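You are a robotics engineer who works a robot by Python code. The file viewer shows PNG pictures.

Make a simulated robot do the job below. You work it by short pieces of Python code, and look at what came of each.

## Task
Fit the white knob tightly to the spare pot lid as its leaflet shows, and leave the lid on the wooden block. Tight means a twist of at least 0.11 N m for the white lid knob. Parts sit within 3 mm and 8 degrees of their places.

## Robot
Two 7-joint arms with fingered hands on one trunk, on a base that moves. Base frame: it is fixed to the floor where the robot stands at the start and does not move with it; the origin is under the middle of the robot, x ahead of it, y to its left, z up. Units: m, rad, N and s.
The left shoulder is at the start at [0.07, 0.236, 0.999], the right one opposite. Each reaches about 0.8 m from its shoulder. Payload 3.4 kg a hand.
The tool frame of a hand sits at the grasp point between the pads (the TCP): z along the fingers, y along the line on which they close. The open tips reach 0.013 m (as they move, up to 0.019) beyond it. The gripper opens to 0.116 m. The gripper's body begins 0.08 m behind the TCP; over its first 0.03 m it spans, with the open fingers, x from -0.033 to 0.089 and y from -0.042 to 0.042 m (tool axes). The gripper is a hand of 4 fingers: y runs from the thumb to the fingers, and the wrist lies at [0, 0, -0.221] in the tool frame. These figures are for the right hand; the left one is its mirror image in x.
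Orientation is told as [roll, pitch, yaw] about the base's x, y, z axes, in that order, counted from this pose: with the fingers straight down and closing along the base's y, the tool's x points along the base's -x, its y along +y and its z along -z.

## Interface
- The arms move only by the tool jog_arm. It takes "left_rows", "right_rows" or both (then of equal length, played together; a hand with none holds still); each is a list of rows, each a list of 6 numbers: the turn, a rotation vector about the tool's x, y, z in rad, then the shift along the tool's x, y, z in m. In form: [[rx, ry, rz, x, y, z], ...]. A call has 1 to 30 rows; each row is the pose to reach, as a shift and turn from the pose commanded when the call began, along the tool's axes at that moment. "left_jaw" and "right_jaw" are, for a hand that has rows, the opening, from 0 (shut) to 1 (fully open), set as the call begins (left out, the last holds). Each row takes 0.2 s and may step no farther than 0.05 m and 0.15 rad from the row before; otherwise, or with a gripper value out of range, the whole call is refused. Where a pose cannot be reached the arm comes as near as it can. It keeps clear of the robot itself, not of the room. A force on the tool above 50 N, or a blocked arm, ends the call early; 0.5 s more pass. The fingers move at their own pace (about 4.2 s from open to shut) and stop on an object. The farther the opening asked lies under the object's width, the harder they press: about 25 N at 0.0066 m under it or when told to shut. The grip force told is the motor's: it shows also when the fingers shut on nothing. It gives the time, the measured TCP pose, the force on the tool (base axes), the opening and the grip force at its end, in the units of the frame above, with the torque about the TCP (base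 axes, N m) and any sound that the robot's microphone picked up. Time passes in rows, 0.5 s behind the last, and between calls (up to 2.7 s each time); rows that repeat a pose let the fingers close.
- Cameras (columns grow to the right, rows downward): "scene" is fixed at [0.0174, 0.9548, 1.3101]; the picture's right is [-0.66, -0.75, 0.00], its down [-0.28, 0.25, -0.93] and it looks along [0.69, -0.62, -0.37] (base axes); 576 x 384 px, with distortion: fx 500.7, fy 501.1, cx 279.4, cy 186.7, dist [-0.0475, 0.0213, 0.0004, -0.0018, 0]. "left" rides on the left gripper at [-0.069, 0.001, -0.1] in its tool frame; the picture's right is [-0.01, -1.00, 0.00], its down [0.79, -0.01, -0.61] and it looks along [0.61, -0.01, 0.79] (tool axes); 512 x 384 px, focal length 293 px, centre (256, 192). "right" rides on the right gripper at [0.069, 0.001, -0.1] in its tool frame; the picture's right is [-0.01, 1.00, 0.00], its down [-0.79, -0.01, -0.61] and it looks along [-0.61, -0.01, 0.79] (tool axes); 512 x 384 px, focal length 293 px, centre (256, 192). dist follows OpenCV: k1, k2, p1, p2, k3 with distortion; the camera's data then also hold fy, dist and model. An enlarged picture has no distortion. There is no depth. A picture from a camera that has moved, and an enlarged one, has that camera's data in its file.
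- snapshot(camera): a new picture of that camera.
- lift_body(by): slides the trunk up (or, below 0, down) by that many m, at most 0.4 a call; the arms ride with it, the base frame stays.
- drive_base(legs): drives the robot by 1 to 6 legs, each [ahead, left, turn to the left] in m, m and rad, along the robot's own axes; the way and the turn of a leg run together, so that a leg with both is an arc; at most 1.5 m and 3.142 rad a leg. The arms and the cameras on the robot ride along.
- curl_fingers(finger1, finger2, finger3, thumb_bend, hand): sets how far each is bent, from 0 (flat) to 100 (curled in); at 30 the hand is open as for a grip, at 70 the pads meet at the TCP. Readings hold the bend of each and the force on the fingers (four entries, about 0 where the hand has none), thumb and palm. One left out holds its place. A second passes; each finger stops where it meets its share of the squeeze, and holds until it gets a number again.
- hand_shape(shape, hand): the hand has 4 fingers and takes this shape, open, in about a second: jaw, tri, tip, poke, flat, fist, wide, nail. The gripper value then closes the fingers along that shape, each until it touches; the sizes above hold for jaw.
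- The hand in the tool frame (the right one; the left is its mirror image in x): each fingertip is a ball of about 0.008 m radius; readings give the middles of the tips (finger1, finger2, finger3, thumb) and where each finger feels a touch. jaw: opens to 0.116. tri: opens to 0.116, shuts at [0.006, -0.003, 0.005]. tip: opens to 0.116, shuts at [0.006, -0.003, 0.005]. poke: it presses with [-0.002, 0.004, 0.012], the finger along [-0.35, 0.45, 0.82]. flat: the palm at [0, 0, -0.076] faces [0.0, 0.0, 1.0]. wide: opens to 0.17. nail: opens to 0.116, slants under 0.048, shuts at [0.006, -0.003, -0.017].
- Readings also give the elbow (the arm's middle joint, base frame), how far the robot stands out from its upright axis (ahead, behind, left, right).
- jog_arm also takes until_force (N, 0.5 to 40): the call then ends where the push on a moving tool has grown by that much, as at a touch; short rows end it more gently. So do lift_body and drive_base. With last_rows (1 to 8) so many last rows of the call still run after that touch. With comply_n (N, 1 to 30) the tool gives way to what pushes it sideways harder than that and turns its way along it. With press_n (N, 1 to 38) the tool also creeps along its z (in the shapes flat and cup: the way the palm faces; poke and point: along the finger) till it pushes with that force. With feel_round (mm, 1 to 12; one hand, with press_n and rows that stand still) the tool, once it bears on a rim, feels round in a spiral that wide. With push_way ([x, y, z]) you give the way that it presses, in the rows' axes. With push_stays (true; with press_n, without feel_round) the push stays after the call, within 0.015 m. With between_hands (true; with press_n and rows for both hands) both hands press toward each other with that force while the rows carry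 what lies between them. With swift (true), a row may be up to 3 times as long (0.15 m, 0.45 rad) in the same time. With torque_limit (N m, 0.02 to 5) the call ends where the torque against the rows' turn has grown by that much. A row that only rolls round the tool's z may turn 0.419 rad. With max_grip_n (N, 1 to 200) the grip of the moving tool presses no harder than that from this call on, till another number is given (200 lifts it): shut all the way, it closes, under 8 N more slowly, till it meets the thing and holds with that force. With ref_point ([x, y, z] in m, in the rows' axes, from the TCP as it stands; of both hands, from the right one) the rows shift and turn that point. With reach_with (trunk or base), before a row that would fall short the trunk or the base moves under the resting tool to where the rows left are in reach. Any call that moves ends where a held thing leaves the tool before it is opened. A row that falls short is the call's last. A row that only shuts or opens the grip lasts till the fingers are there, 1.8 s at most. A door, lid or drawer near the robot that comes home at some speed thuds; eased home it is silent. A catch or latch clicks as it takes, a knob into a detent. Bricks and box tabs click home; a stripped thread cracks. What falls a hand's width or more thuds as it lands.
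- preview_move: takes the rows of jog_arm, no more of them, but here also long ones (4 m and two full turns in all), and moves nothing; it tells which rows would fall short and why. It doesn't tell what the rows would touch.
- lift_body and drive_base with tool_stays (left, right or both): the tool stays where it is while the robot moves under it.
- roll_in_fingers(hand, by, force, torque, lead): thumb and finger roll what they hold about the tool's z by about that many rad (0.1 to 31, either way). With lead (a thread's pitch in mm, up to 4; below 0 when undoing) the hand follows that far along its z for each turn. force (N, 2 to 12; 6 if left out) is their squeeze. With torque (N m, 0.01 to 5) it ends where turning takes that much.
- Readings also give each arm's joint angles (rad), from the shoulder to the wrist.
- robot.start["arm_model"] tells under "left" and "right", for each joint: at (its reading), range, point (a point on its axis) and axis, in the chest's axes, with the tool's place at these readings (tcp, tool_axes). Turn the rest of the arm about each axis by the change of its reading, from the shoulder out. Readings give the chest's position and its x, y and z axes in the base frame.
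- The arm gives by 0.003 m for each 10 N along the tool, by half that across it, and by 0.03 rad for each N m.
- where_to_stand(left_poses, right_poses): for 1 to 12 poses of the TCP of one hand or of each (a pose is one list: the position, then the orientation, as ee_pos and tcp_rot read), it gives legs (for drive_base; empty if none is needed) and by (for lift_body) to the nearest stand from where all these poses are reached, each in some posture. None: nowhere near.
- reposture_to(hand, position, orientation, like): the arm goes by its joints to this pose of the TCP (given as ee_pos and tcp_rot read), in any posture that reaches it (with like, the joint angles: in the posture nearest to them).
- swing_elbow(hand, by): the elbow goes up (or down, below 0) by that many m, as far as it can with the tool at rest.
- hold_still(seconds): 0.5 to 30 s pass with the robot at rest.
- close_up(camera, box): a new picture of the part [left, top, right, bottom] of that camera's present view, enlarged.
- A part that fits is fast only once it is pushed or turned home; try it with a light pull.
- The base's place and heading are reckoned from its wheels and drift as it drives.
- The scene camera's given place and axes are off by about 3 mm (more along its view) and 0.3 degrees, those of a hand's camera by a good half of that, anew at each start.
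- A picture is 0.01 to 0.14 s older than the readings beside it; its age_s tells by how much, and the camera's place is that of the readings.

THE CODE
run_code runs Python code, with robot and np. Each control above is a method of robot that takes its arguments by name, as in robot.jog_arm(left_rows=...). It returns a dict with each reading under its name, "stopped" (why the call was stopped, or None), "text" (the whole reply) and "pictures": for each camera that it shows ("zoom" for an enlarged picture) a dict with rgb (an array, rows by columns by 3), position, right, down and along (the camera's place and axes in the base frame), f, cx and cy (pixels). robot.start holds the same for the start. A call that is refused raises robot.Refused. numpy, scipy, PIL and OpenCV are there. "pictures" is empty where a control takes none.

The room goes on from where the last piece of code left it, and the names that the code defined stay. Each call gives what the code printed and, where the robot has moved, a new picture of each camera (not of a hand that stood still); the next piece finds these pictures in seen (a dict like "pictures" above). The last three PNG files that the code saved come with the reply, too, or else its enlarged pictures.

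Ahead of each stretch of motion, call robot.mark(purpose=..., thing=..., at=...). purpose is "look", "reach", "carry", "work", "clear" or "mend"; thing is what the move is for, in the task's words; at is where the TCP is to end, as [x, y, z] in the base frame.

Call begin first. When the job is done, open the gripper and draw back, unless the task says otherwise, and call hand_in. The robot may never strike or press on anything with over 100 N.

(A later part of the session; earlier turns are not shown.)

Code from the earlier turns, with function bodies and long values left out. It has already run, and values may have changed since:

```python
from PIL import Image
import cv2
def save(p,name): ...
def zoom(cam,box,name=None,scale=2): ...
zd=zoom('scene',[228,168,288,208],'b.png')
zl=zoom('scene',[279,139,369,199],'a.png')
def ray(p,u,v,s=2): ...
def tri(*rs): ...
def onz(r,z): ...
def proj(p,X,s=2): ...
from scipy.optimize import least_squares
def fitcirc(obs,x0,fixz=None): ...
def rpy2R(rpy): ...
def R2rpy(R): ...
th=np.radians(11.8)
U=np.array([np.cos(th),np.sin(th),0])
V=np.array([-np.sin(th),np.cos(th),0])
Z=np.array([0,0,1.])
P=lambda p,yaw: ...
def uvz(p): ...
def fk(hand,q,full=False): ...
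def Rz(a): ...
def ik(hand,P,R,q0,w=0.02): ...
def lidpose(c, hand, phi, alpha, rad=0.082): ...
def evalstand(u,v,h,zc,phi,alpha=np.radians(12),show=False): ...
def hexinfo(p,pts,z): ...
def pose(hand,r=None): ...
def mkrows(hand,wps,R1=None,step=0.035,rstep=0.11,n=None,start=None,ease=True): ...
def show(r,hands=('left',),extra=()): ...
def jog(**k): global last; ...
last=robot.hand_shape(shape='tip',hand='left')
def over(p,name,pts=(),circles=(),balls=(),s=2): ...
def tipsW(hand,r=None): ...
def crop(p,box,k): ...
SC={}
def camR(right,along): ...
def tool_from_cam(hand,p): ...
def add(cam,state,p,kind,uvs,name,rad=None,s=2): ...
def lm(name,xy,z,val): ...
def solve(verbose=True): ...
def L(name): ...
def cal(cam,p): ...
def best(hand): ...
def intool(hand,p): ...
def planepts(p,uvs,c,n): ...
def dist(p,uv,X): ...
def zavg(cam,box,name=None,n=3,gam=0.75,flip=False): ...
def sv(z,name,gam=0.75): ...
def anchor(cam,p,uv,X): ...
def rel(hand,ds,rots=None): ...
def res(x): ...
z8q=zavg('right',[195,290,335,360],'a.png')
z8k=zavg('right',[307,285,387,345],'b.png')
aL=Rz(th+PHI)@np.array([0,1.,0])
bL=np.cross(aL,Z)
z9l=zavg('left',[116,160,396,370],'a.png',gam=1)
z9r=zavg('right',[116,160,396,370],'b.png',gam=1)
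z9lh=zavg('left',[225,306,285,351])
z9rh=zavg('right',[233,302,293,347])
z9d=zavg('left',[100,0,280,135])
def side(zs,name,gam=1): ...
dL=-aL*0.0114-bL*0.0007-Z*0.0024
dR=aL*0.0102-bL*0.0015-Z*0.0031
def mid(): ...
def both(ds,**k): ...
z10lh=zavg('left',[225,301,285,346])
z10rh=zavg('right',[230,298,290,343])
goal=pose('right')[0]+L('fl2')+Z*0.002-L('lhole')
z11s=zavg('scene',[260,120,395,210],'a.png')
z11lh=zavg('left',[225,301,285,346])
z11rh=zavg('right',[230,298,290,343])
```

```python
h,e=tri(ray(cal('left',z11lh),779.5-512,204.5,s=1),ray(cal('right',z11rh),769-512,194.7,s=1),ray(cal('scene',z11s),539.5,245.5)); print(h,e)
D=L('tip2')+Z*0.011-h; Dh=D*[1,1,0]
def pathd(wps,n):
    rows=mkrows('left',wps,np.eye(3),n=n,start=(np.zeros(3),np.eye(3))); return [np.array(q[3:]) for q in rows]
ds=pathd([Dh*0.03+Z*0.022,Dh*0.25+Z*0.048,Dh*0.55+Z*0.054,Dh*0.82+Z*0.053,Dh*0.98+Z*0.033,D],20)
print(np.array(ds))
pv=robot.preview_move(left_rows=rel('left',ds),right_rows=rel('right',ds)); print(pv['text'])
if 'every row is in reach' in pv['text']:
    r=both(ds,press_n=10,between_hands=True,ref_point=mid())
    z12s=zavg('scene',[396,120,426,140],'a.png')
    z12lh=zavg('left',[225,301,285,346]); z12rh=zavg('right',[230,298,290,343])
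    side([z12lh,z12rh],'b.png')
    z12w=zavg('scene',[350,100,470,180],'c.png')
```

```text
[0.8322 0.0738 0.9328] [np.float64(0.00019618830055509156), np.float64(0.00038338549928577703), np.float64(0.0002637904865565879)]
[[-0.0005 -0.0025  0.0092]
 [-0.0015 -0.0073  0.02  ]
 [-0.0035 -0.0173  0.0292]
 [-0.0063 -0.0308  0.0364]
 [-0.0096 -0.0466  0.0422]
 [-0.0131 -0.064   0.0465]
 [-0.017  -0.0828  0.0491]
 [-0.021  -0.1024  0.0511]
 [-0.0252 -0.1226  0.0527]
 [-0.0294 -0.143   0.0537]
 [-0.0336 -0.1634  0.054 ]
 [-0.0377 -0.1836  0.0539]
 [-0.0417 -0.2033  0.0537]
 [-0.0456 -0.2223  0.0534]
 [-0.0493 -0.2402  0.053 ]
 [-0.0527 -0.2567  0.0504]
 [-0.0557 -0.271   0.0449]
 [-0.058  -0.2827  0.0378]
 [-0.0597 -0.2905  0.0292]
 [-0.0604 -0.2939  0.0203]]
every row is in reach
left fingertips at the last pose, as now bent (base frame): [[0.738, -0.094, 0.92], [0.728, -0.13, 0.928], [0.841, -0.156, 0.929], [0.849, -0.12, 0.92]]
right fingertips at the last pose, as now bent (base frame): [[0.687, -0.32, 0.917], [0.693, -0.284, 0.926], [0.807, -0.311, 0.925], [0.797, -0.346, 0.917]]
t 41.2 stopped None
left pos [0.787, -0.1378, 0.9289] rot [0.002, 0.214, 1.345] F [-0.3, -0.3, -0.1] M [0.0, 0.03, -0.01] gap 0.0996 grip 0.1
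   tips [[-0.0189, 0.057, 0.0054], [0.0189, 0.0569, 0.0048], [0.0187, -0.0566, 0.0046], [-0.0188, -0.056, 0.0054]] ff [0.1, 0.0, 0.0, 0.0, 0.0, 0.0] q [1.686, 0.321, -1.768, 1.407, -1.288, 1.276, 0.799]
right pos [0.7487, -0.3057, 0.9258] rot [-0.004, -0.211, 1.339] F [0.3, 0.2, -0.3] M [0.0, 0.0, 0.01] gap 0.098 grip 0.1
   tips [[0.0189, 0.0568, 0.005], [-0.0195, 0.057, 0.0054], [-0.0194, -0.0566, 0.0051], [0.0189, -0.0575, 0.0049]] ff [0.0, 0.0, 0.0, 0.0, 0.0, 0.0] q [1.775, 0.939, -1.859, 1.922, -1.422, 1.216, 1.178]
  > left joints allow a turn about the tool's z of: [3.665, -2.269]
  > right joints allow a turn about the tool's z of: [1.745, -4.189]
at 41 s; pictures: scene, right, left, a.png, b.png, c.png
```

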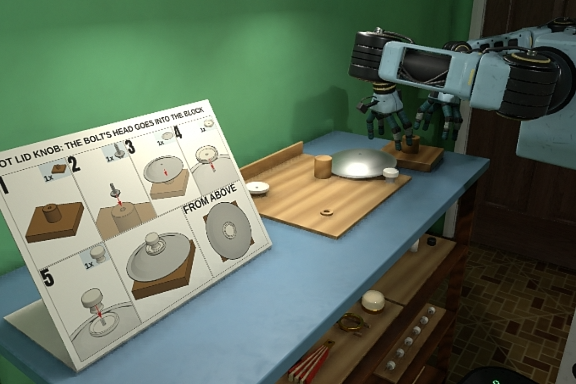

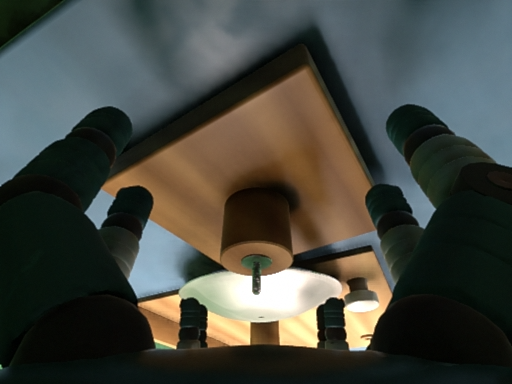

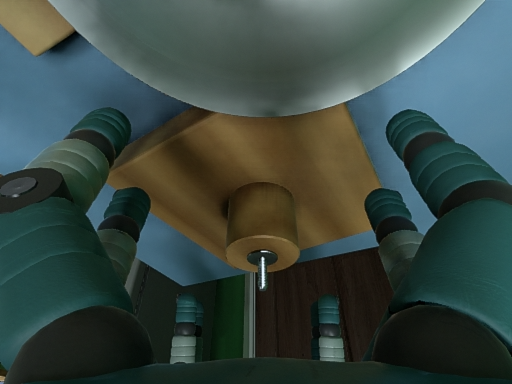

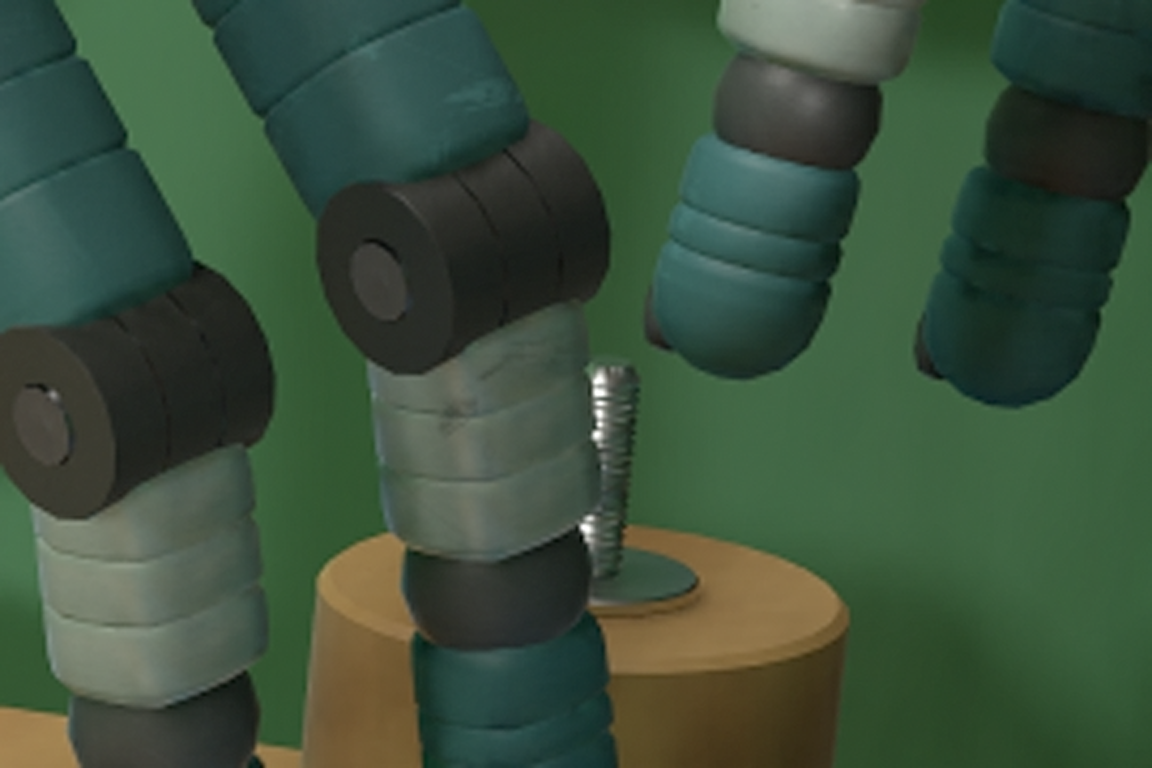

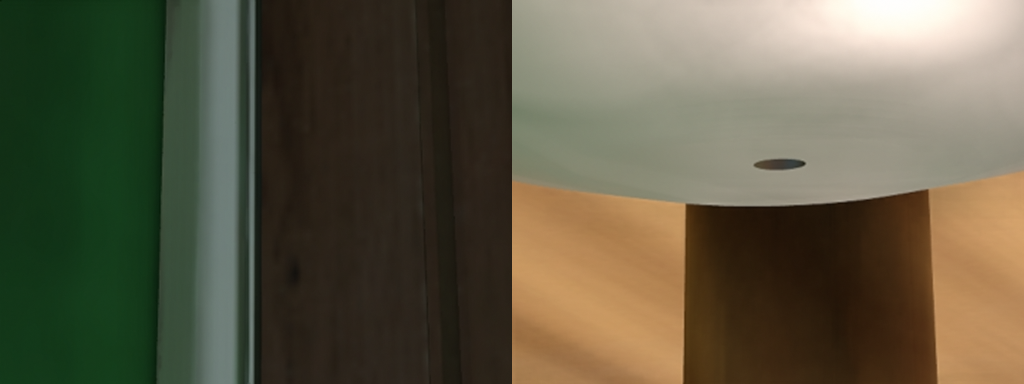

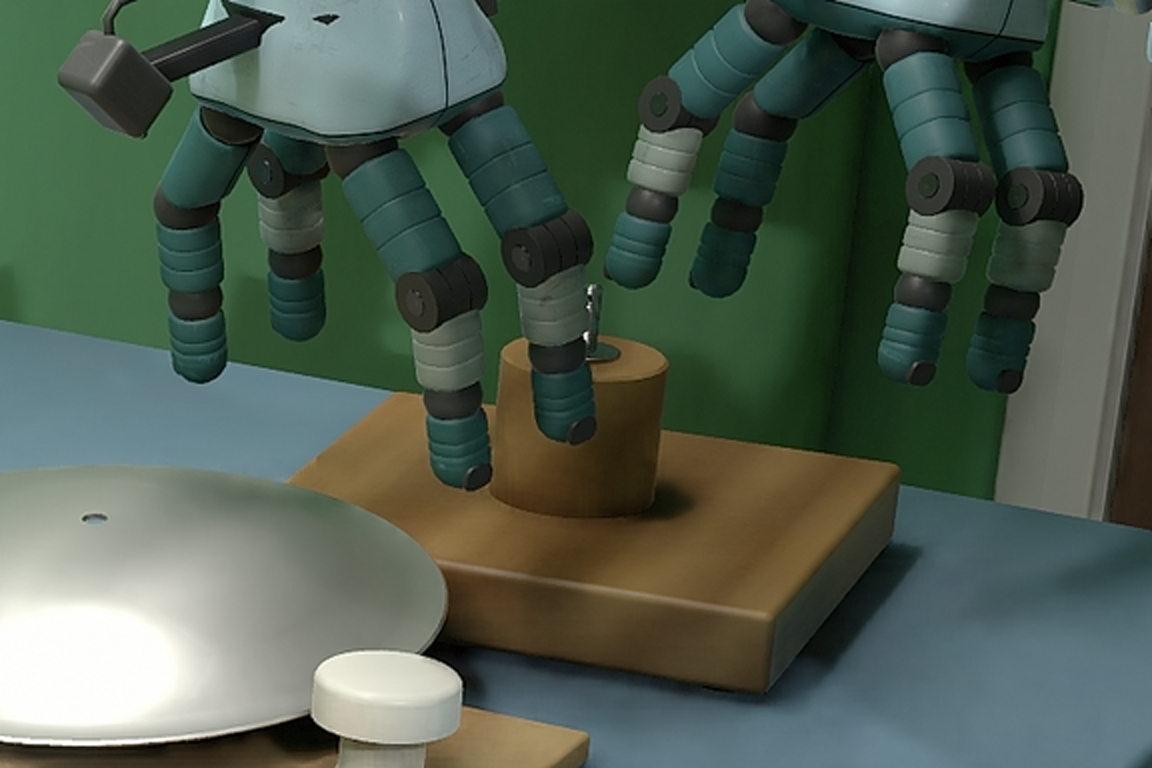

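```python
st12=last; seen12=dict(seen); print(last['text'])
z12a=zavg('scene',[312,130,414,198],'a.png')
z12b=zavg('right',[170,230,386,392-8],'b.png',gam=0.8)
z12c=robot.snapshot(camera='left')['pictures']['left']; sv(z12c,'c.png',0.7)
```

```text
time: 41.2
left_ee_pos: [0.787, -0.1378, 0.9289]
left_tcp_rot: [0.002, 0.214, 1.345]
left_wrist_force: [-0.3, -0.3, -0.1]
left_moment: [0.0, 0.03, -0.01]
left_finger_gap: 0.0996
left_grasp_force: 0.1
left_shape: tip
left_bend: [36.0, 36.0, 36.0, 36.0]
left_finger forces: [0.1, 0.0, 0.0, 0.0, 0.0, 0.0]
left_fingertips: [[-0.0189, 0.057, 0.0054], [0.0189, 0.0569, 0.0048], [0.0187, -0.0566, 0.0046], [-0.0188, -0.056, 0.0054]]
left_joint angles: [1.686, 0.321, -1.768, 1.407, -1.288, 1.276, 0.799]
left_elbow: [0.6217, 0.1572, 1.1852]
right_ee_pos: [0.7487, -0.3057, 0.9258]
right_tcp_rot: [-0.004, -0.211, 1.339]
right_wrist_force: [0.3, 0.2, -0.3]
right_moment: [0.0, 0.0, 0.01]
right_finger_gap: 0.098
right_grasp_force: 0.1
right_shape: jaw
right_bend: [36.0, 36.0, 36.0, 36.0]
right_finger forces: [0.0, 0.0, 0.0, 0.0, 0.0, 0.0]
right_fingertips: [[0.0189, 0.0568, 0.005], [-0.0195, 0.057, 0.0054], [-0.0194, -0.0566, 0.0051], [0.0189, -0.0575, 0.0049]]
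right_joint angles: [1.775, 0.939, -1.859, 1.922, -1.422, 1.216, 1.178]
right_elbow: [0.5387, -0.5817, 1.1874]
left joints allow a turn about the tool's z of: [3.665, -2.269]
right joints allow a turn about the tool's z of: [1.745, -4.189]
trunk travel left (down, up): [-0.665, 0.275]
robot x, y, heading: [0.2862, -0.1399, -0.0]
stands out: [0.576, 0.263, 0.364, 0.511]
chest position: [0.2882, -0.1415, 1.1597]
chest axes: [[1.0, 0.0054, -0.0031], [-0.0054, 1.0, 0.0006], [0.0031, -0.0006, 1.0]]
at 41 s; pictures: a.png, b.png, c.png
```

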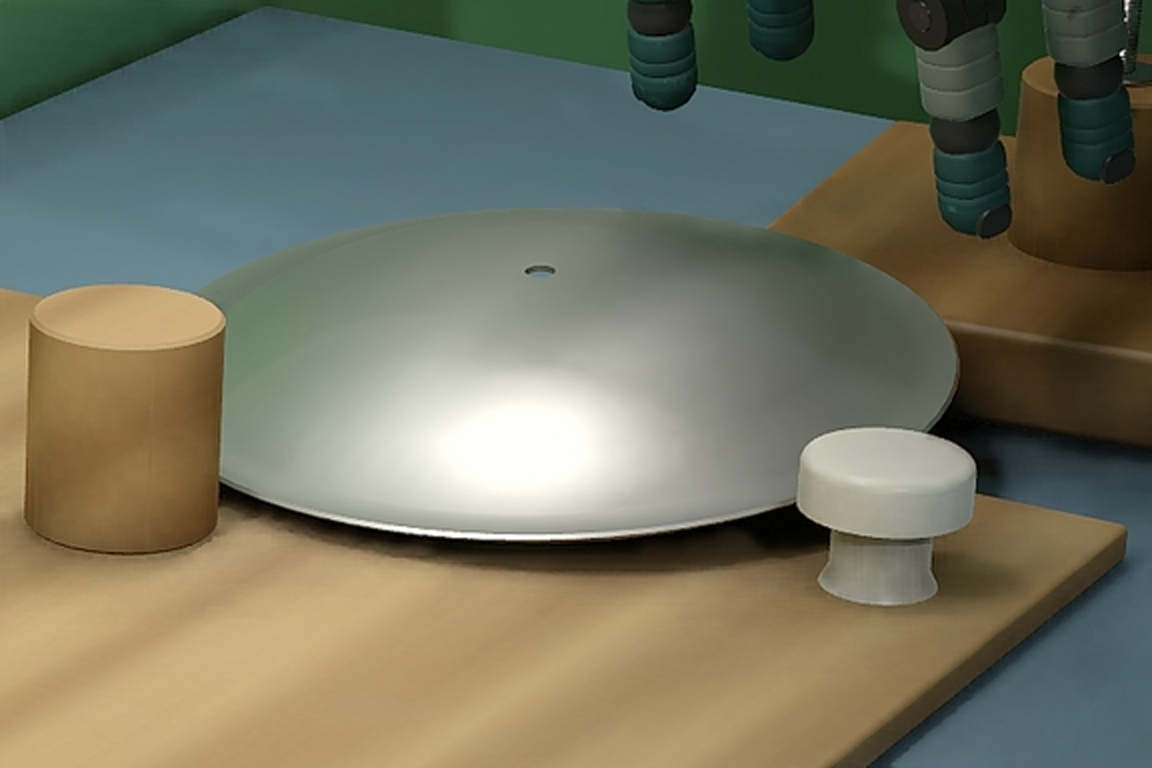

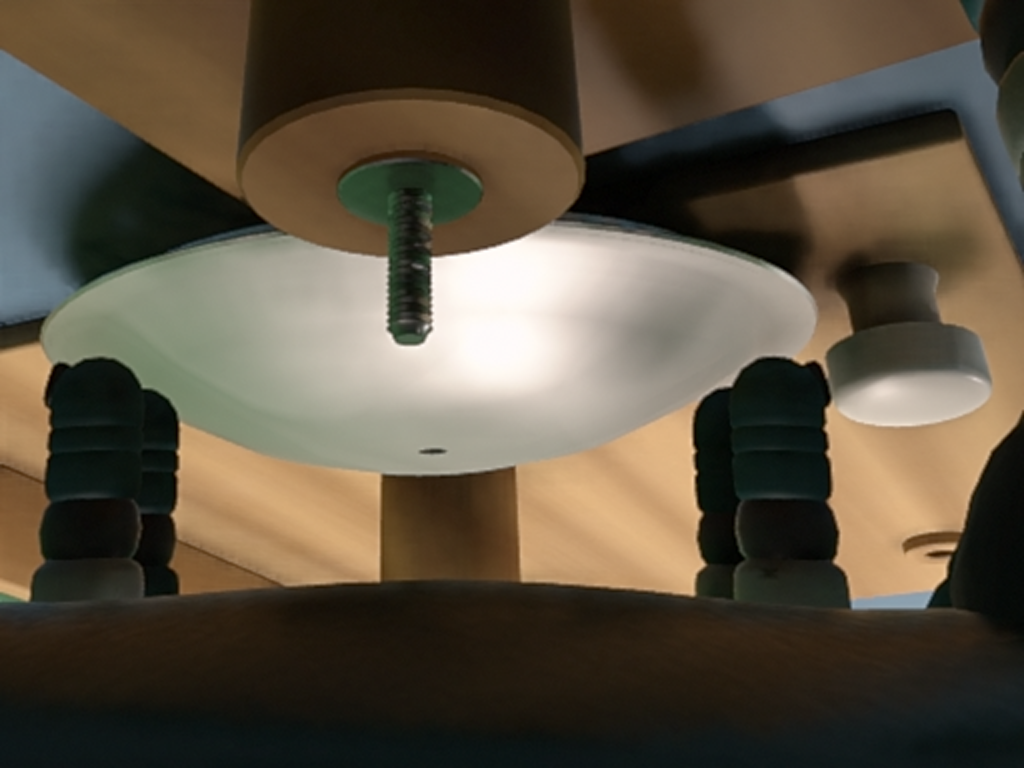

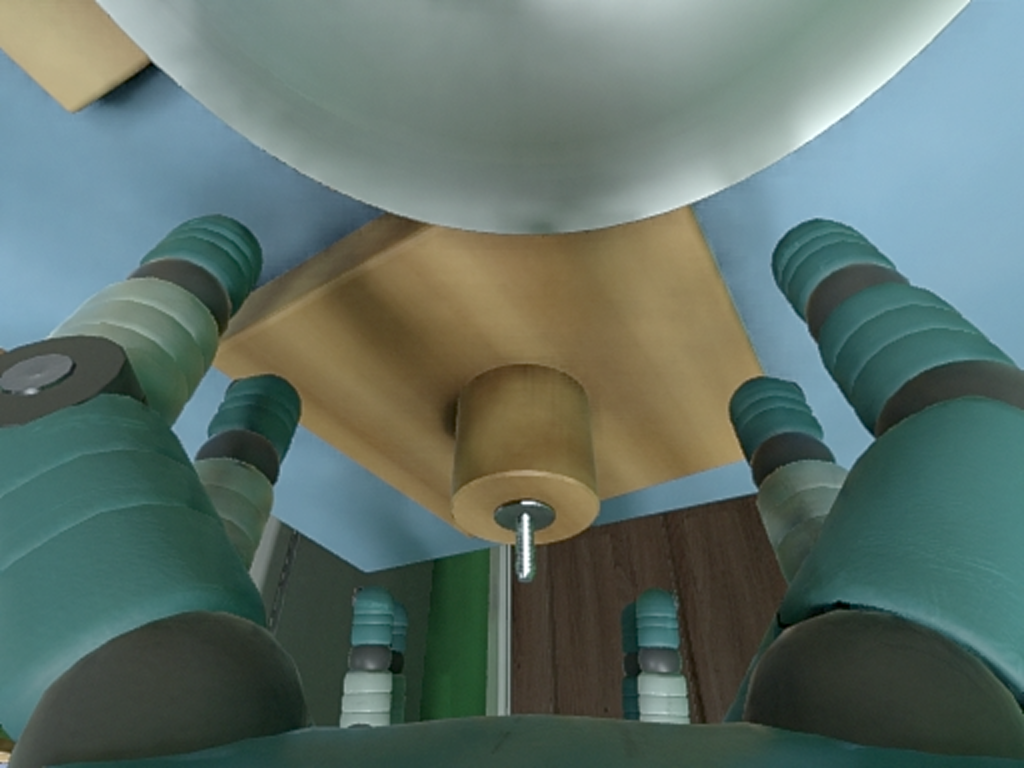

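```python
qa=cal('scene',z12a); qb=anchor('right',z12b,(410,340),L('tip2')); qc=anchor('left',z12c,(525,578),L('tip2'))
print('anchor shifts',qb['position']-cal('right',z12b)['position'],qc['position']-cal('left',z12c)['position'])
HL=SC['lhole_z']-SC['lrim_z']; RLID=SC['rlid']
def fitlid(rims,holes,x0):
    def res(x):
        c=x[:3]; n=np.array([x[3],x[4],1]); n/=np.linalg.norm(n); e=[]
        for q,uvs in rims:
            for uv in uvs:
                o,d=ray(q,*uv); w=o+d*((c-o)@n)/(d@n)-c; rr=np.linalg.norm(w); e.append((rr-RLID)/np.sqrt(1+(w@d/rr/(d@n))**2))
        for q,uv in holes: e+=list(2*dist(q,uv,c+n*HL))
        return np.array(e)*1000
    s=least_squares(res,x0,x_scale=[.001]*3+[.01]*2); n=np.array([s.x[3],s.x[4],1]); n/=np.linalg.norm(n)
    print('lid',s.x,'tilt',np.degrees(np.arccos(n[2])),'maxres',np.abs(s.fun).max()); return s.x[:3],n
lc,ln=fitlid([(qa,[(225,484),(330,519),(450,536),(560,538),(680,526),(790,501),(935,424),(960,370),(930,308),(860,260),(205,289),(270,254)]),
 (qb,[(42,335),(70,297),(140,262),(650,232),(740,256),(800,287),(817,320)]),
 (qc,[(97,2),(160,72),(270,157),(390,213),(530,235),(690,205),(800,148),(900,72),(968,2)])],[(qa,(540,271)),(qb,(432,451))],[0.8,-0.045,0.875,0,0.08])
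print('skirt',fitcirc([(cal('right',z8q),[(160,469),(250,434),(350,415),(520,408),(650,415),(750,433),(810,453)]),(cal('scene',zl),[(290,487),(420,517),(600,531),(740,521),(850,499)])],[0.8315,0.0735,0.88,0.089]))
print('stand',fitcirc([(qa,[(25,520),(60,543),(130,553),(190,542),(218,520)])],[0.8315,0.0735,0.86,0.02],SC['board_z']))
print('knob px',proj(qa,L('kbase')),fitcirc([(qa,[(817,583),(840,599),(880,605),(920,600),(938,586)])],[*L('kbase'),0.013],SC['board_z'])[0])
be=[onz(ray(qa,*uv),SC['board_z']) for uv in[(1124,526),(980,495),(2,289)]]; print('board edge',be,[b@V for b in be]); print('table z',onz(ray(qa,1124,562),0.85),onz(ray(qa,1124,562),0.851))
def rimpt(g,rad=None):
    w=np.array([np.cos(g),np.sin(g),0]); w[2]=-(w@ln)/ln[2]; w/=np.linalg.norm(w); return lc+w*(rad or RLID)
def W2(p): return (int(500-(p[1]+0.05)*1800),int(450-(p[0]-0.8)*1800))
def mapimg():
    im=np.full((900,1000,3),255,np.uint8)
    cv2.line(im,W2(be[0]),W2(be[0]+U*0.4),(200,140,60),2); cv2.line(im,W2(be[0]),W2(be[0]+V*0.4),(200,140,60),2)
    cv2.polylines(im,[np.array([W2(L(k)) for k in('c1','c2','c4','c3')])],True,(120,70,20),2)
    for c,rad in[(lc,RLID),(L('kbase'),0.019),(L('lrim'),0.02),(L('sock'),0.024)]: cv2.circle(im,W2(c),int(rad*1800),(0,0,0),1)
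    for g in range(0,360,15):
        p=rimpt(np.radians(g)); q=W2(rimpt(np.radians(g),0.08)); cv2.putText(im,f'{g}:{(p[2]-SC["board_z"])*1000:.0f}',(q[0]-22,q[1]),0,0.38,(200,0,0),1)
    return im
Image.fromarray(mapimg()).save('a.png')
```

```text
anchor shifts [0.0006 0.0001 0.0005] [ 0.0012  0.0001 -0.0008]
lid [ 0.8098 -0.0466  0.8757  0.0031  0.1108] tilt 6.325031178089431 maxres 0.7138831228216223
skirt (array([0.8315, 0.0722, 0.8795, 0.0822]), array([-0.27, -0.23,  0.54, -0.6 ,  0.24,  0.33,  0.7 ,  0.4 ,  0.08,
        0.12, -0.67, -0.65]))
stand (array([0.8337, 0.0717, 0.8596, 0.0219]), array([-0.11, -0.03,  0.48, -0.65,  0.31,  0.  ]))
knob px [[878.4168 583.7766]] [ 0.6938 -0.0231  0.8596  0.0132]
board edge [array([ 0.6778, -0.0942,  0.8596]), array([ 0.7116, -0.0865,  0.8596]), array([ 0.9679, -0.0254,  0.8596])] [np.float64(-0.23076081253758488), np.float64(-0.23019193715976508), np.float64(-0.22275536732441403)]
table z [ 0.6783 -0.0966  0.85  ] [ 0.6769 -0.0943  0.851 ]
at 41 s; pictures: a.png
```

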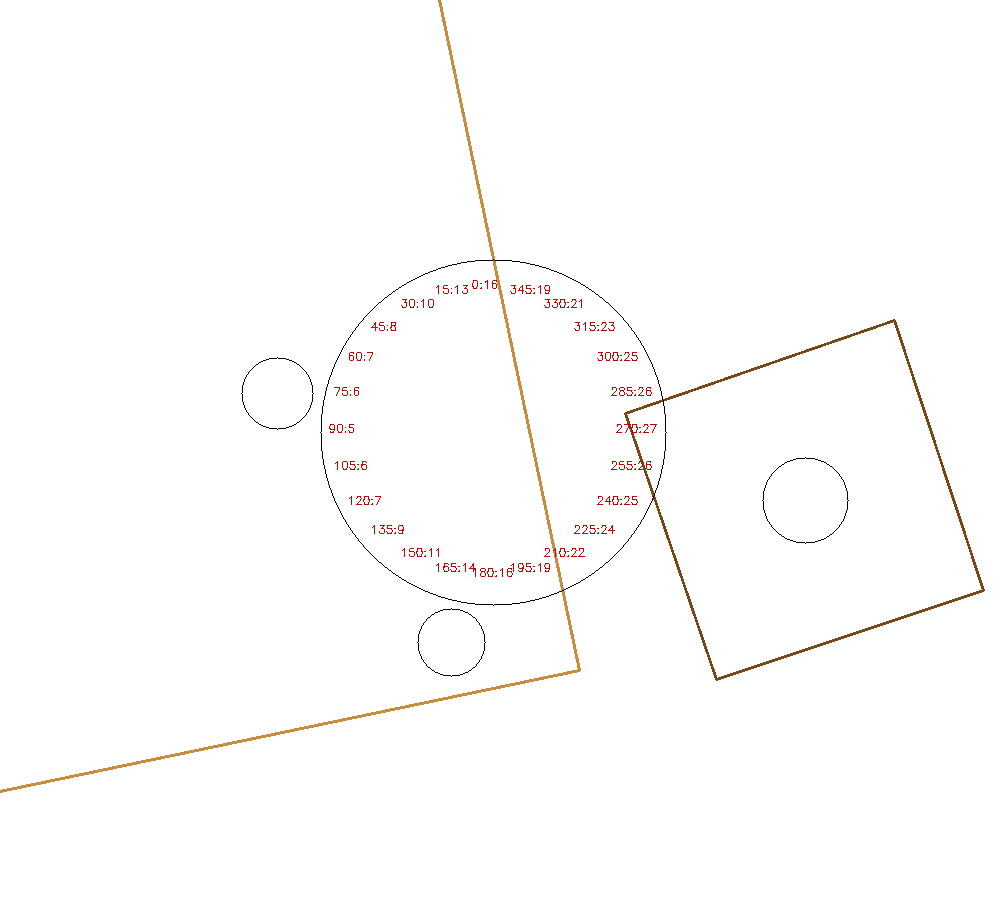

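```python
AX=np.radians(84); aL=np.array([np.cos(AX),np.sin(AX),0]); bL=np.cross(aL,Z); PHI2=AX-np.pi/2-th
def contactpose(hand,a,zball,alpha):
    c=lc.copy(); c[2]=zball
    p,R=lidpose(c,hand,PHI2,alpha,rad=a); return p-R@np.array([0,0,0.005]),R
for g in (44,124,224,304): print(g,rimpt(np.radians(g)))
pL,RL2=contactpose('left',0.090,SC['board_z']+0.008+0.007,np.radians(-2))
pR,RR2=contactpose('right',0.090,0.8765+0.005,np.radians(10))
print(pL,pR)
robot.mark(purpose='mend',thing='spare pot lid',at=[float(x) for x in pR])
last=robot.hand_shape(shape='wide',hand='right'); show(last,['right']); print(last['right_bend'])
last=robot.curl_fingers(finger2=30,finger3=30,hand='right'); show(last,['right']); print(last['right_bend'],last['right_shape'])
```

```text
44 [0.879  0.0202 0.868 ]
124 [0.756  0.0331 0.867 ]
224 [ 0.7406 -0.1135  0.8833]
304 [ 0.8635 -0.1263  0.8843]
[0.8212 0.0616 0.8802] [ 0.7983 -0.1556  0.8831]
t 42.1 stopped None
right pos [0.7488, -0.3058, 0.9258] rot [-0.004, -0.211, 1.339] F [0.2, 0.0, -0.1] M [0.0, 0.01, -0.01] gap 0.1701 grip 0.1
   tips [[0.0187, 0.0934, -0.0136], [-0.0182, 0.0941, -0.0127], [-0.0196, -0.0942, -0.0129], [0.0199, -0.0936, -0.0134]] ff [0.1, 0.0, 0.0, 0.0, 0.0, 0.0] q [1.775, 0.937, -1.859, 1.922, -1.422, 1.216, 1.178]
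[0.0, 0.0, 0.0, 0.0]
t 44.2 stopped None
right pos [0.7494, -0.3033, 0.9262] rot [-0.004, -0.211, 1.339] F [-0.1, 0.0, 0.6] M [-0.03, 0.0, -0.02] gap 0.1733 grip 0.0
   tips [[0.0197, 0.0941, -0.0133], [-0.0182, 0.0653, 0.0053], [-0.0194, -0.0662, 0.0048], [0.0193, -0.0958, -0.0132]] ff [0.0, 0.0, 0.1, 0.0, 0.0, 0.0] q [1.775, 0.934, -1.859, 1.92, -1.422, 1.216, 1.183]
  > left_mean force: [-0.1, 0.07, -0.08]
  > right_mean force: [-0.13, 0.08, 0.06]
[0.0, 29.0, 30.0, 0.0] fingers
at 44 s; pictures: scene, right
```

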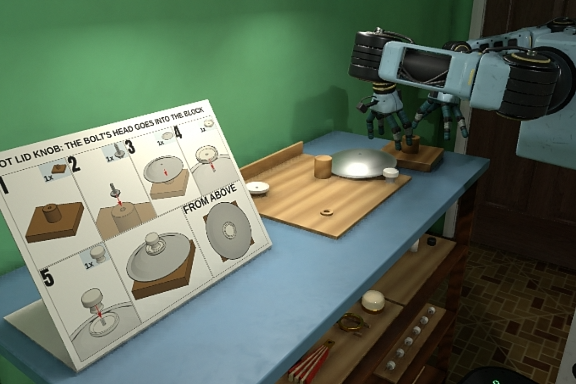

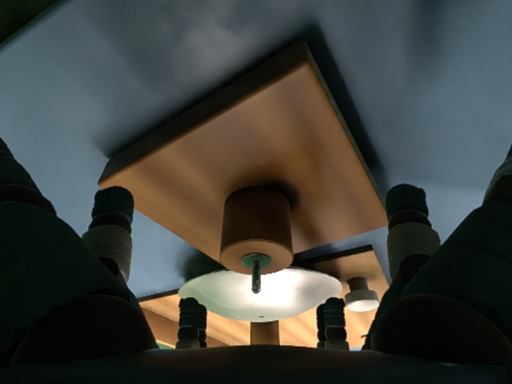

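```python
bl_,br_=best('left'),best('right')
rowsL=mkrows('left',[bl_[0]*0.6+pL*0.4+Z*0.028,pL-aL*0.03+Z*0.055,pL+Z*0.028,pL],RL2,n=13,start=bl_)
rowsR=mkrows('right',[br_[0]*0.6+pR*0.4+Z*0.018,pR-aL*0.025+Z*0.04,pR+Z*0.022,pR],RR2,n=13,start=br_)
pv=robot.preview_move(left_rows=rowsL,right_rows=rowsR); print(pv['text'])
if 'every row is in reach' in pv['text']:
    r=jog(left_rows=rowsL,right_rows=rowsR,left_jaw=1.0)
    z13s=zavg('scene',[290,105,440,205],'a.png')
    z13l=zavg('left',[96,140,416,380],'b.png',gam=0.8)
    z13r=zavg('right',[96,140,416,380],'c.png',gam=0.8)
```

```text
every row is in reach
left fingertips at the last pose, as now bent (base frame): [[0.767, 0.088, 0.875], [0.763, 0.051, 0.874], [0.876, 0.039, 0.874], [0.88, 0.076, 0.876]]
right fingertips at the last pose, as now bent (base frame): [[0.703, -0.167, 0.892], [0.735, -0.13, 0.881], [0.866, -0.144, 0.881], [0.891, -0.187, 0.892]]
t 48.2 stopped None
left pos [0.8197, 0.0618, 0.881] rot [0.0, -0.033, 1.465] F [0.1, 0.3, -0.4] M [-0.02, 0.04, 0.0] gap 0.1159 grip 0.1
   tips [[-0.0183, 0.0655, 0.0053], [0.0186, 0.0657, 0.0053], [0.0194, -0.0672, 0.0043], [-0.0193, -0.0659, 0.0052]] ff [0.0, 0.0, 0.0, 0.1, 0.0, 0.0] q [1.705, 0.648, -1.934, 1.471, -1.463, 1.323, 0.682]
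right pos [0.7976, -0.156, 0.8835] rot [0.003, -0.171, 1.461] F [0.6, 0.4, 0.2] M [0.05, 0.01, 0.04] gap 0.1733 grip 0.0
   tips [[0.0197, 0.0941, -0.0133], [-0.0182, 0.0653, 0.0053], [-0.0194, -0.0662, 0.0048], [0.0196, -0.0937, -0.0122]] ff [0.1, 0.1, 0.1, 0.1, 0.1, 0.1] q [1.621, 0.344, -1.815, 1.429, -1.421, 1.194, 1.162]
  > left joints allow a turn about the tool's z of: [3.665, -2.269]
  > right joints allow a turn about the tool's z of: [1.92, -4.014]
at 48 s; pictures: scene, right, left, a.png, b.png, c.png
```

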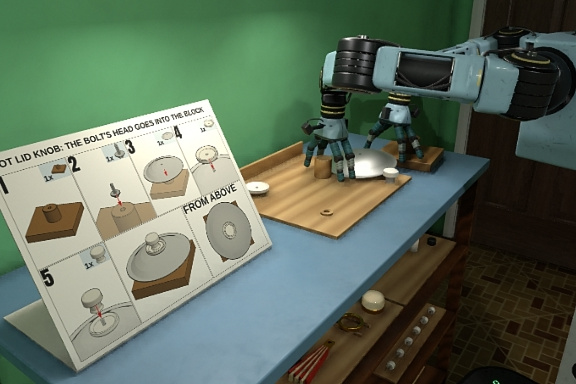

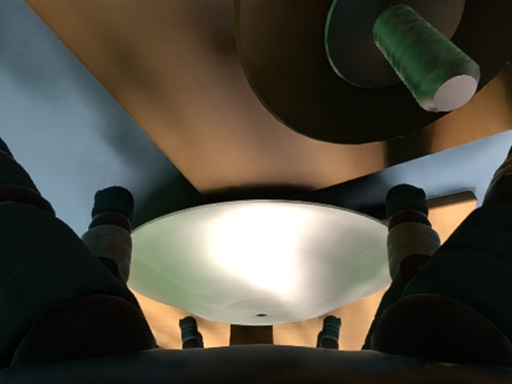

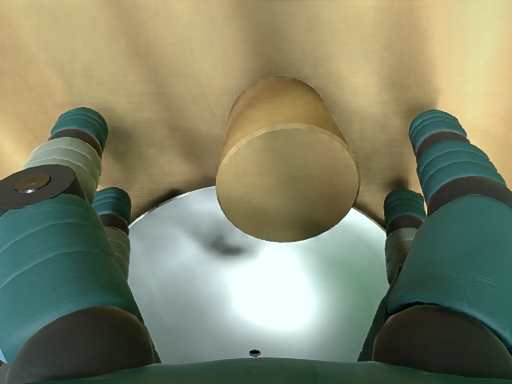

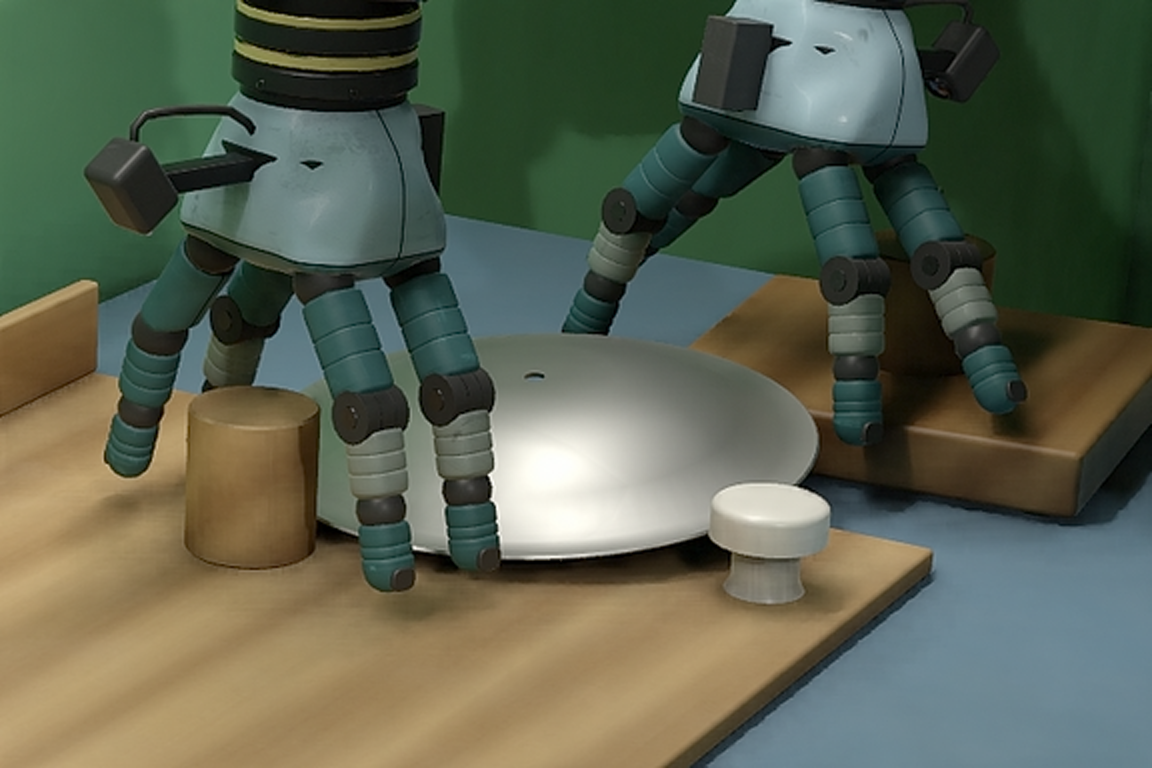

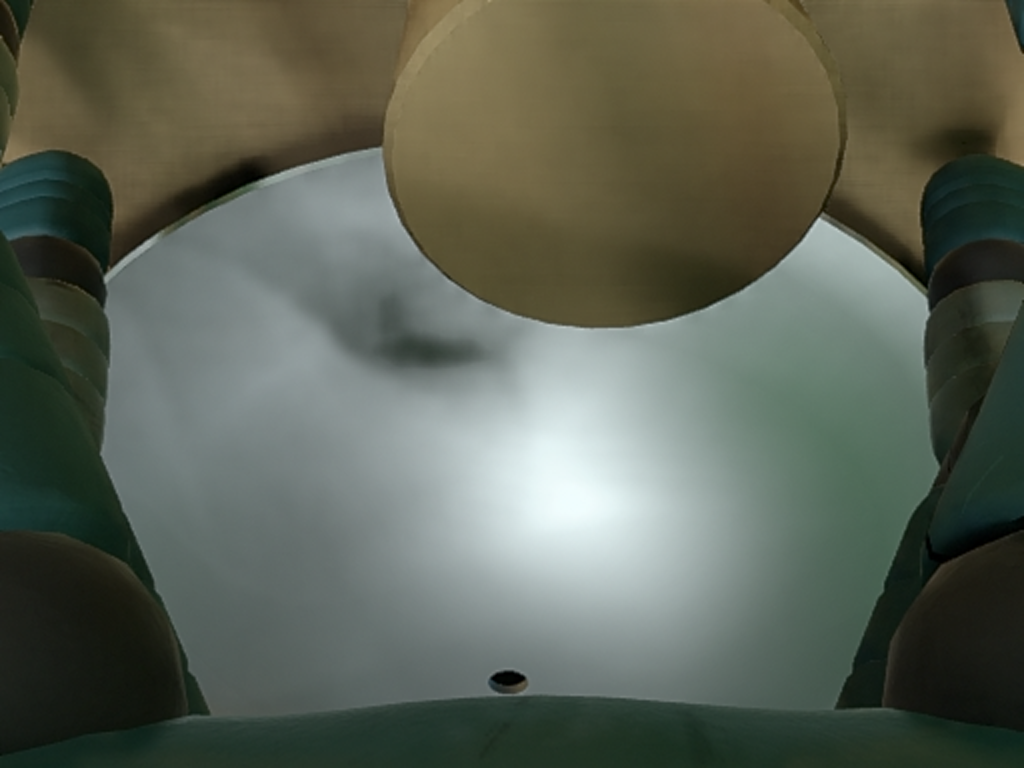

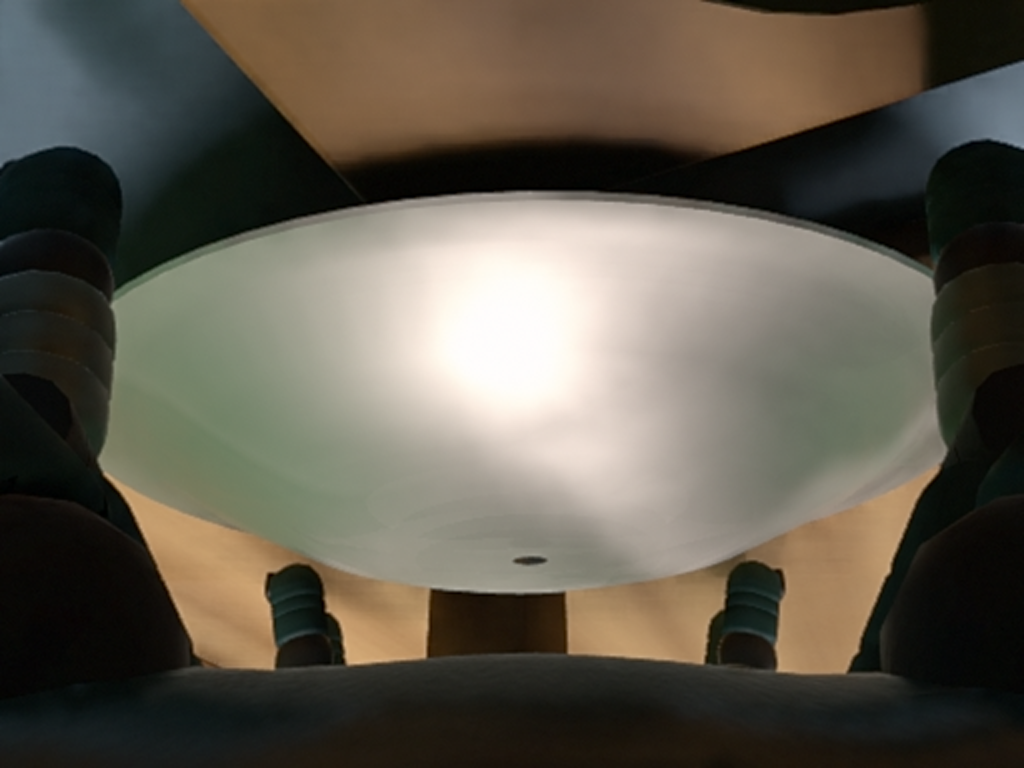

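```python
ql=cal('left',z13l); qr=cal('right',z13r); qs=cal('scene',z13s)
lc,ln=fitlid([(qa,[(225,484),(330,519),(450,536),(560,538),(680,526),(790,501),(935,424),(960,370),(930,308),(860,260),(205,289),(270,254)]),
 (ql,[(110,276),(170,229),(260,183),(375,150),(830,219),(880,253),(922,290)]),
 (qr,[(118,297),(200,251),(330,212),(450,197),(560,194),(700,205),(830,232),(928,272)])],[(qa,(540,271)),(ql,(508,682)),(qr,(530,560.5))],[0.81,-0.046,0.875,0,0.1])
for g in (44,124,224,304): print(g,rimpt(np.radians(g)))
cc={}
for hd,z,uv in(('left',z13l,(508,682)),('right',z13r,(530,560.5))):
    p,R=tool_from_cam(hd,z); o,d=ray(cal(hd,z),*uv); sh=(np.eye(3)-np.outer(d,d))@(lc+ln*HL-o); p=p+sh
    c=p+R@np.array([0.019 if hd=='left' else -0.019,0,0.005]); cc[hd]=np.array([(c-lc)@aL,(c-lc)@bL,c[2]]); print(hd,cc[hd],sh,R2rpy(R))
dL=aL*(0.0815-cc['left'][0])-bL*cc['left'][1]+Z*(SC['board_z']+0.0105-cc['left'][2])
dR=aL*(-0.0825-cc['right'][0])-bL*cc['right'][1]+Z*(0.8765-cc['right'][2])
print(dL,dR)
r=jog(left_rows=rel('left',[dL*f for f in(0.45,0.8,1)]),right_rows=rel('right',[dR*f for f in(0.45,0.8,1)]))
r=jog(left_rows=rel('left',[-Z*0.0008*i for i in range(1,9)]),until_force=2.5)
z14s=zavg('scene',[300,150,375,200],'a.png')
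```

```text
lid [ 0.8097 -0.0472  0.8756 -0.0011  0.1083] tilt 6.1837246379012765 maxres 1.0554143107829317
44 [0.879  0.0197 0.8685]
124 [0.756  0.0325 0.8669]
224 [ 0.7405 -0.114   0.8828]
304 [ 0.8635 -0.1269  0.8843]
left [0.0904 0.0006 0.8747] [-0.      0.0002 -0.0005] [ 0.0007 -0.0353  1.4661]
right [-0.09    0.0002  0.8815] [ 0.0003 -0.0001 -0.0001] [ 0.0037 -0.171   1.463 ]
[-0.0016 -0.0088 -0.0046] [ 0.0006  0.0074 -0.005 ]
t 49.2 stopped None
left pos [0.8182, 0.0534, 0.8752] rot [0.002, -0.033, 1.465] F [0.1, 0.9, 0.1] M [0.03, 0.01, -0.03] gap 0.1159 grip 0.1
   tips [[-0.0183, 0.0655, 0.0053], [0.0186, 0.0657, 0.0053], [0.0194, -0.0672, 0.0043], [-0.0193, -0.0659, 0.0052]] ff [0.0, 0.1, 0.0, 0.1, 0.0, 0.0] q [1.695, 0.628, -1.934, 1.47, -1.468, 1.316, 0.703]
right pos [0.8003, -0.1479, 0.8783] rot [0.003, -0.171, 1.461] F [0.6, 0.2, 0.7] M [0.02, 0.04, 0.02] gap 0.1733 grip 0.0
   tips [[0.0197, 0.0941, -0.0133], [-0.0182, 0.0653, 0.0053], [-0.0194, -0.0662, 0.0048], [0.0196, -0.0937, -0.0122]] ff [0.0, 0.0, 0.0, 0.0, 0.0, 0.0] q [1.611, 0.316, -1.817, 1.4, -1.422, 1.189, 1.162]
  > left joints allow a turn about the tool's z of: [3.665, -2.269]
  > right joints allow a turn about the tool's z of: [1.92, -4.014]
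t 51.4 stopped stopped in row 8 (left hand): the force on the tool changed by as much as was asked; the commanded pose now lies on the row's line, as far along as the tool got
left pos [0.8205, 0.0538, 0.8715] rot [0.0, -0.033, 1.465] F [-1.0, 0.3, 0.8] M [0.0, -0.03, 0.0] gap 0.1155 grip 0.0
   tips [[-0.0183, 0.0655, 0.0053], [0.0195, 0.0659, 0.0034], [0.0185, -0.0662, 0.003], [-0.0193, -0.0659, 0.0052]] ff [0.0, 0.4, 0.7, 0.1, 0.0, 0.1] q [1.684, 0.621, -1.934, 1.457, -1.471, 1.307, 0.7]
  > left_touch: [-, [0.0193, 0.0662, 0.0118], [0.0184, -0.0655, 0.0122], -]
  > left joints allow a turn about the tool's z of: [3.665, -2.269]
  > stopped in row 8 (left hand): the force on the tool changed by as much as was asked; the commanded pose now lies on the row's line, as far along as the tool got
at 51 s; pictures: scene, right, left, a.png
```

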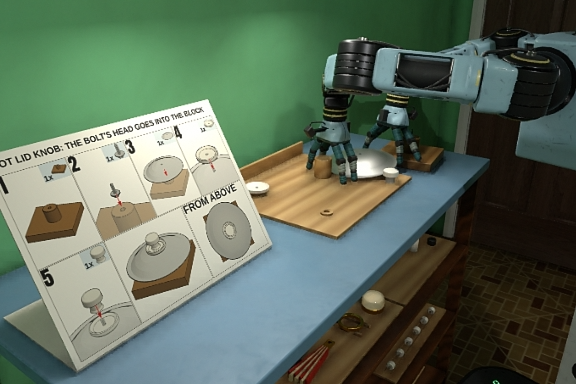

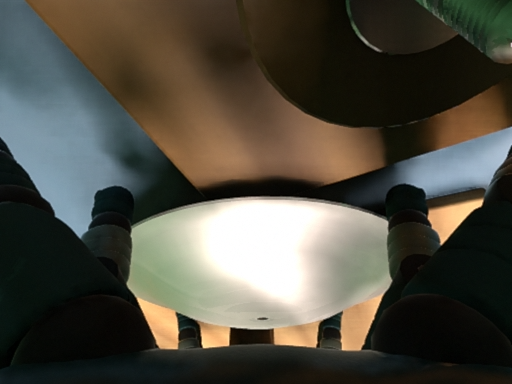

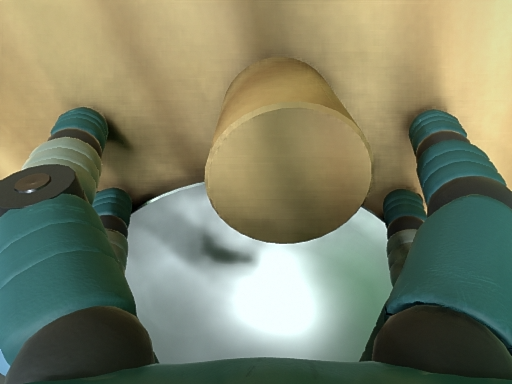

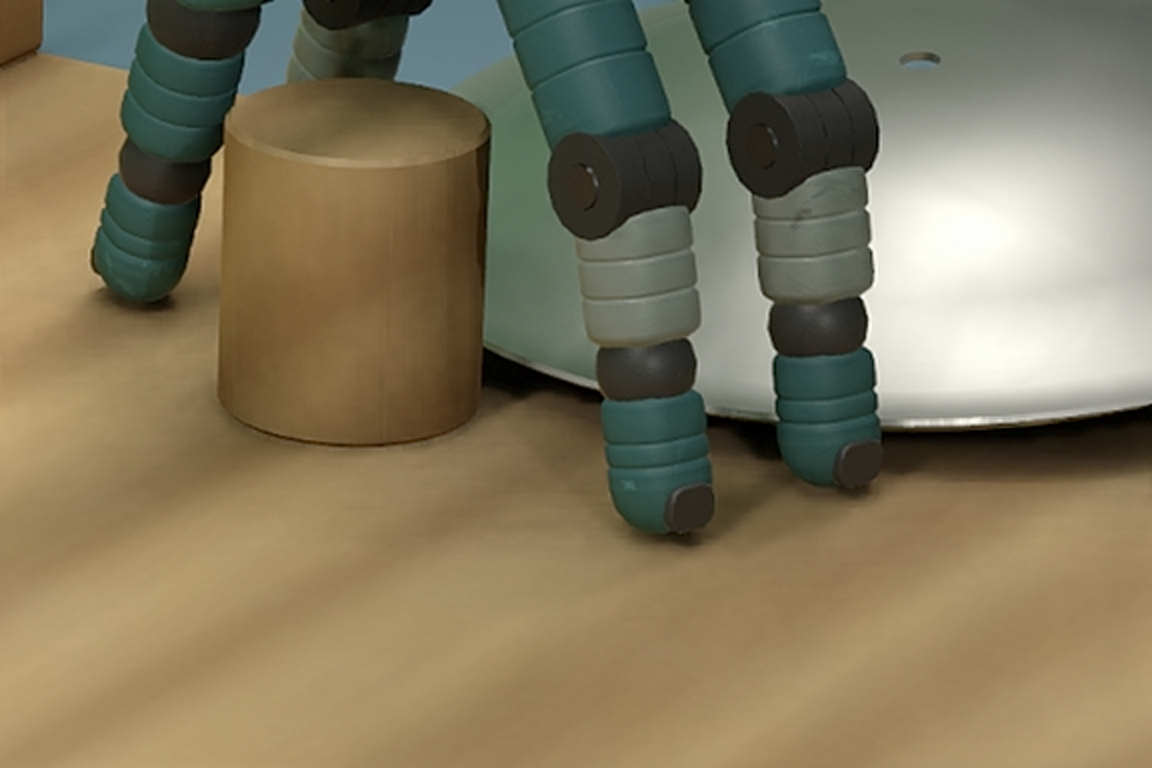

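```python
fs=(0.25,0.5,0.7,0.87,1,1,1,1)
r=jog(left_rows=rel('left',[(-aL*0.009-Z*0.0008)*f for f in fs]),right_rows=rel('right',[aL*0.008*f for f in fs]))
def lidstate(tag=None):
    pl,Rl=best('left'); pr,Rr=best('right')
    cl=pl+Rl@[0.019,0,0.005]; cr=pr+Rr@[-0.019,0,0.005]; d=cl-cr
    print('contact lines: apart %.4f shear %.4f dz %.4f'%(d@aL,d@bL,d[2]),'mid',(cl+cr)/2)
    for h in('left','right'):
        F=np.array(last.get(h+'_mean force',last[h+'_wrist_force'])); print(h,'Fa %.1f Fb %.1f Fz %.1f'%(F@aL,F@bL,F[2]))
lidstate()
z14s=zavg('scene',[290,115,440,215],'a.png')
```

```text
t 53.7 stopped None
left pos [0.8182, 0.0474, 0.8714] rot [-0.001, -0.036, 1.466] F [1.1, 6.6, 2.4] M [-0.02, -0.05, 0.12] gap 0.1161 grip 0.1
   tips [[-0.0183, 0.0655, 0.0053], [0.0189, 0.0681, 0.004], [0.0192, -0.0671, 0.0048], [-0.0193, -0.0659, 0.0052]] ff [0.2, 3.8, 5.0, 0.0, 0.0, 0.1] q [1.682, 0.611, -1.932, 1.464, -1.475, 1.309, 0.719]
right pos [0.7999, -0.1423, 0.8775] rot [0.001, -0.171, 1.46] F [-0.5, -5.1, 1.0] M [0.06, 0.0, -0.09] gap 0.1733 grip 3.2
   tips [[0.0197, 0.0941, -0.0133], [-0.0191, 0.0678, 0.0035], [-0.0192, -0.0669, 0.0052], [0.0195, -0.0945, -0.0141]] ff [0.0, 3.2, 4.1, 0.0, 0.1, 0.0] q [1.607, 0.293, -1.813, 1.379, -1.422, 1.19, 1.168]
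  > left_mean force: [0.75, 6.07, 2.34]
  > left_touch: [-, [0.0223, 0.0631, 0.0038], [0.0229, -0.0637, 0.0027], -]
  > right_mean force: [-0.44, -5.97, 0.82]
  > right_touch: [-, [-0.0229, 0.0624, 0.0008], [-0.0248, -0.0604, -0.001], -]
  > left joints allow a turn about the tool's z of: [3.665, -2.269]
  > right joints allow a turn about the tool's z of: [1.92, -4.014]
contact lines: apart 0.1511 shear -0.0000 dz -0.0099 mid [ 0.8096 -0.0474  0.8707]
left Fa 6.1 Fb 0.1 Fz 2.3
right Fa -6.0 Fb 0.2 Fz 0.8
at 54 s; pictures: scene, right, left, a.png
```

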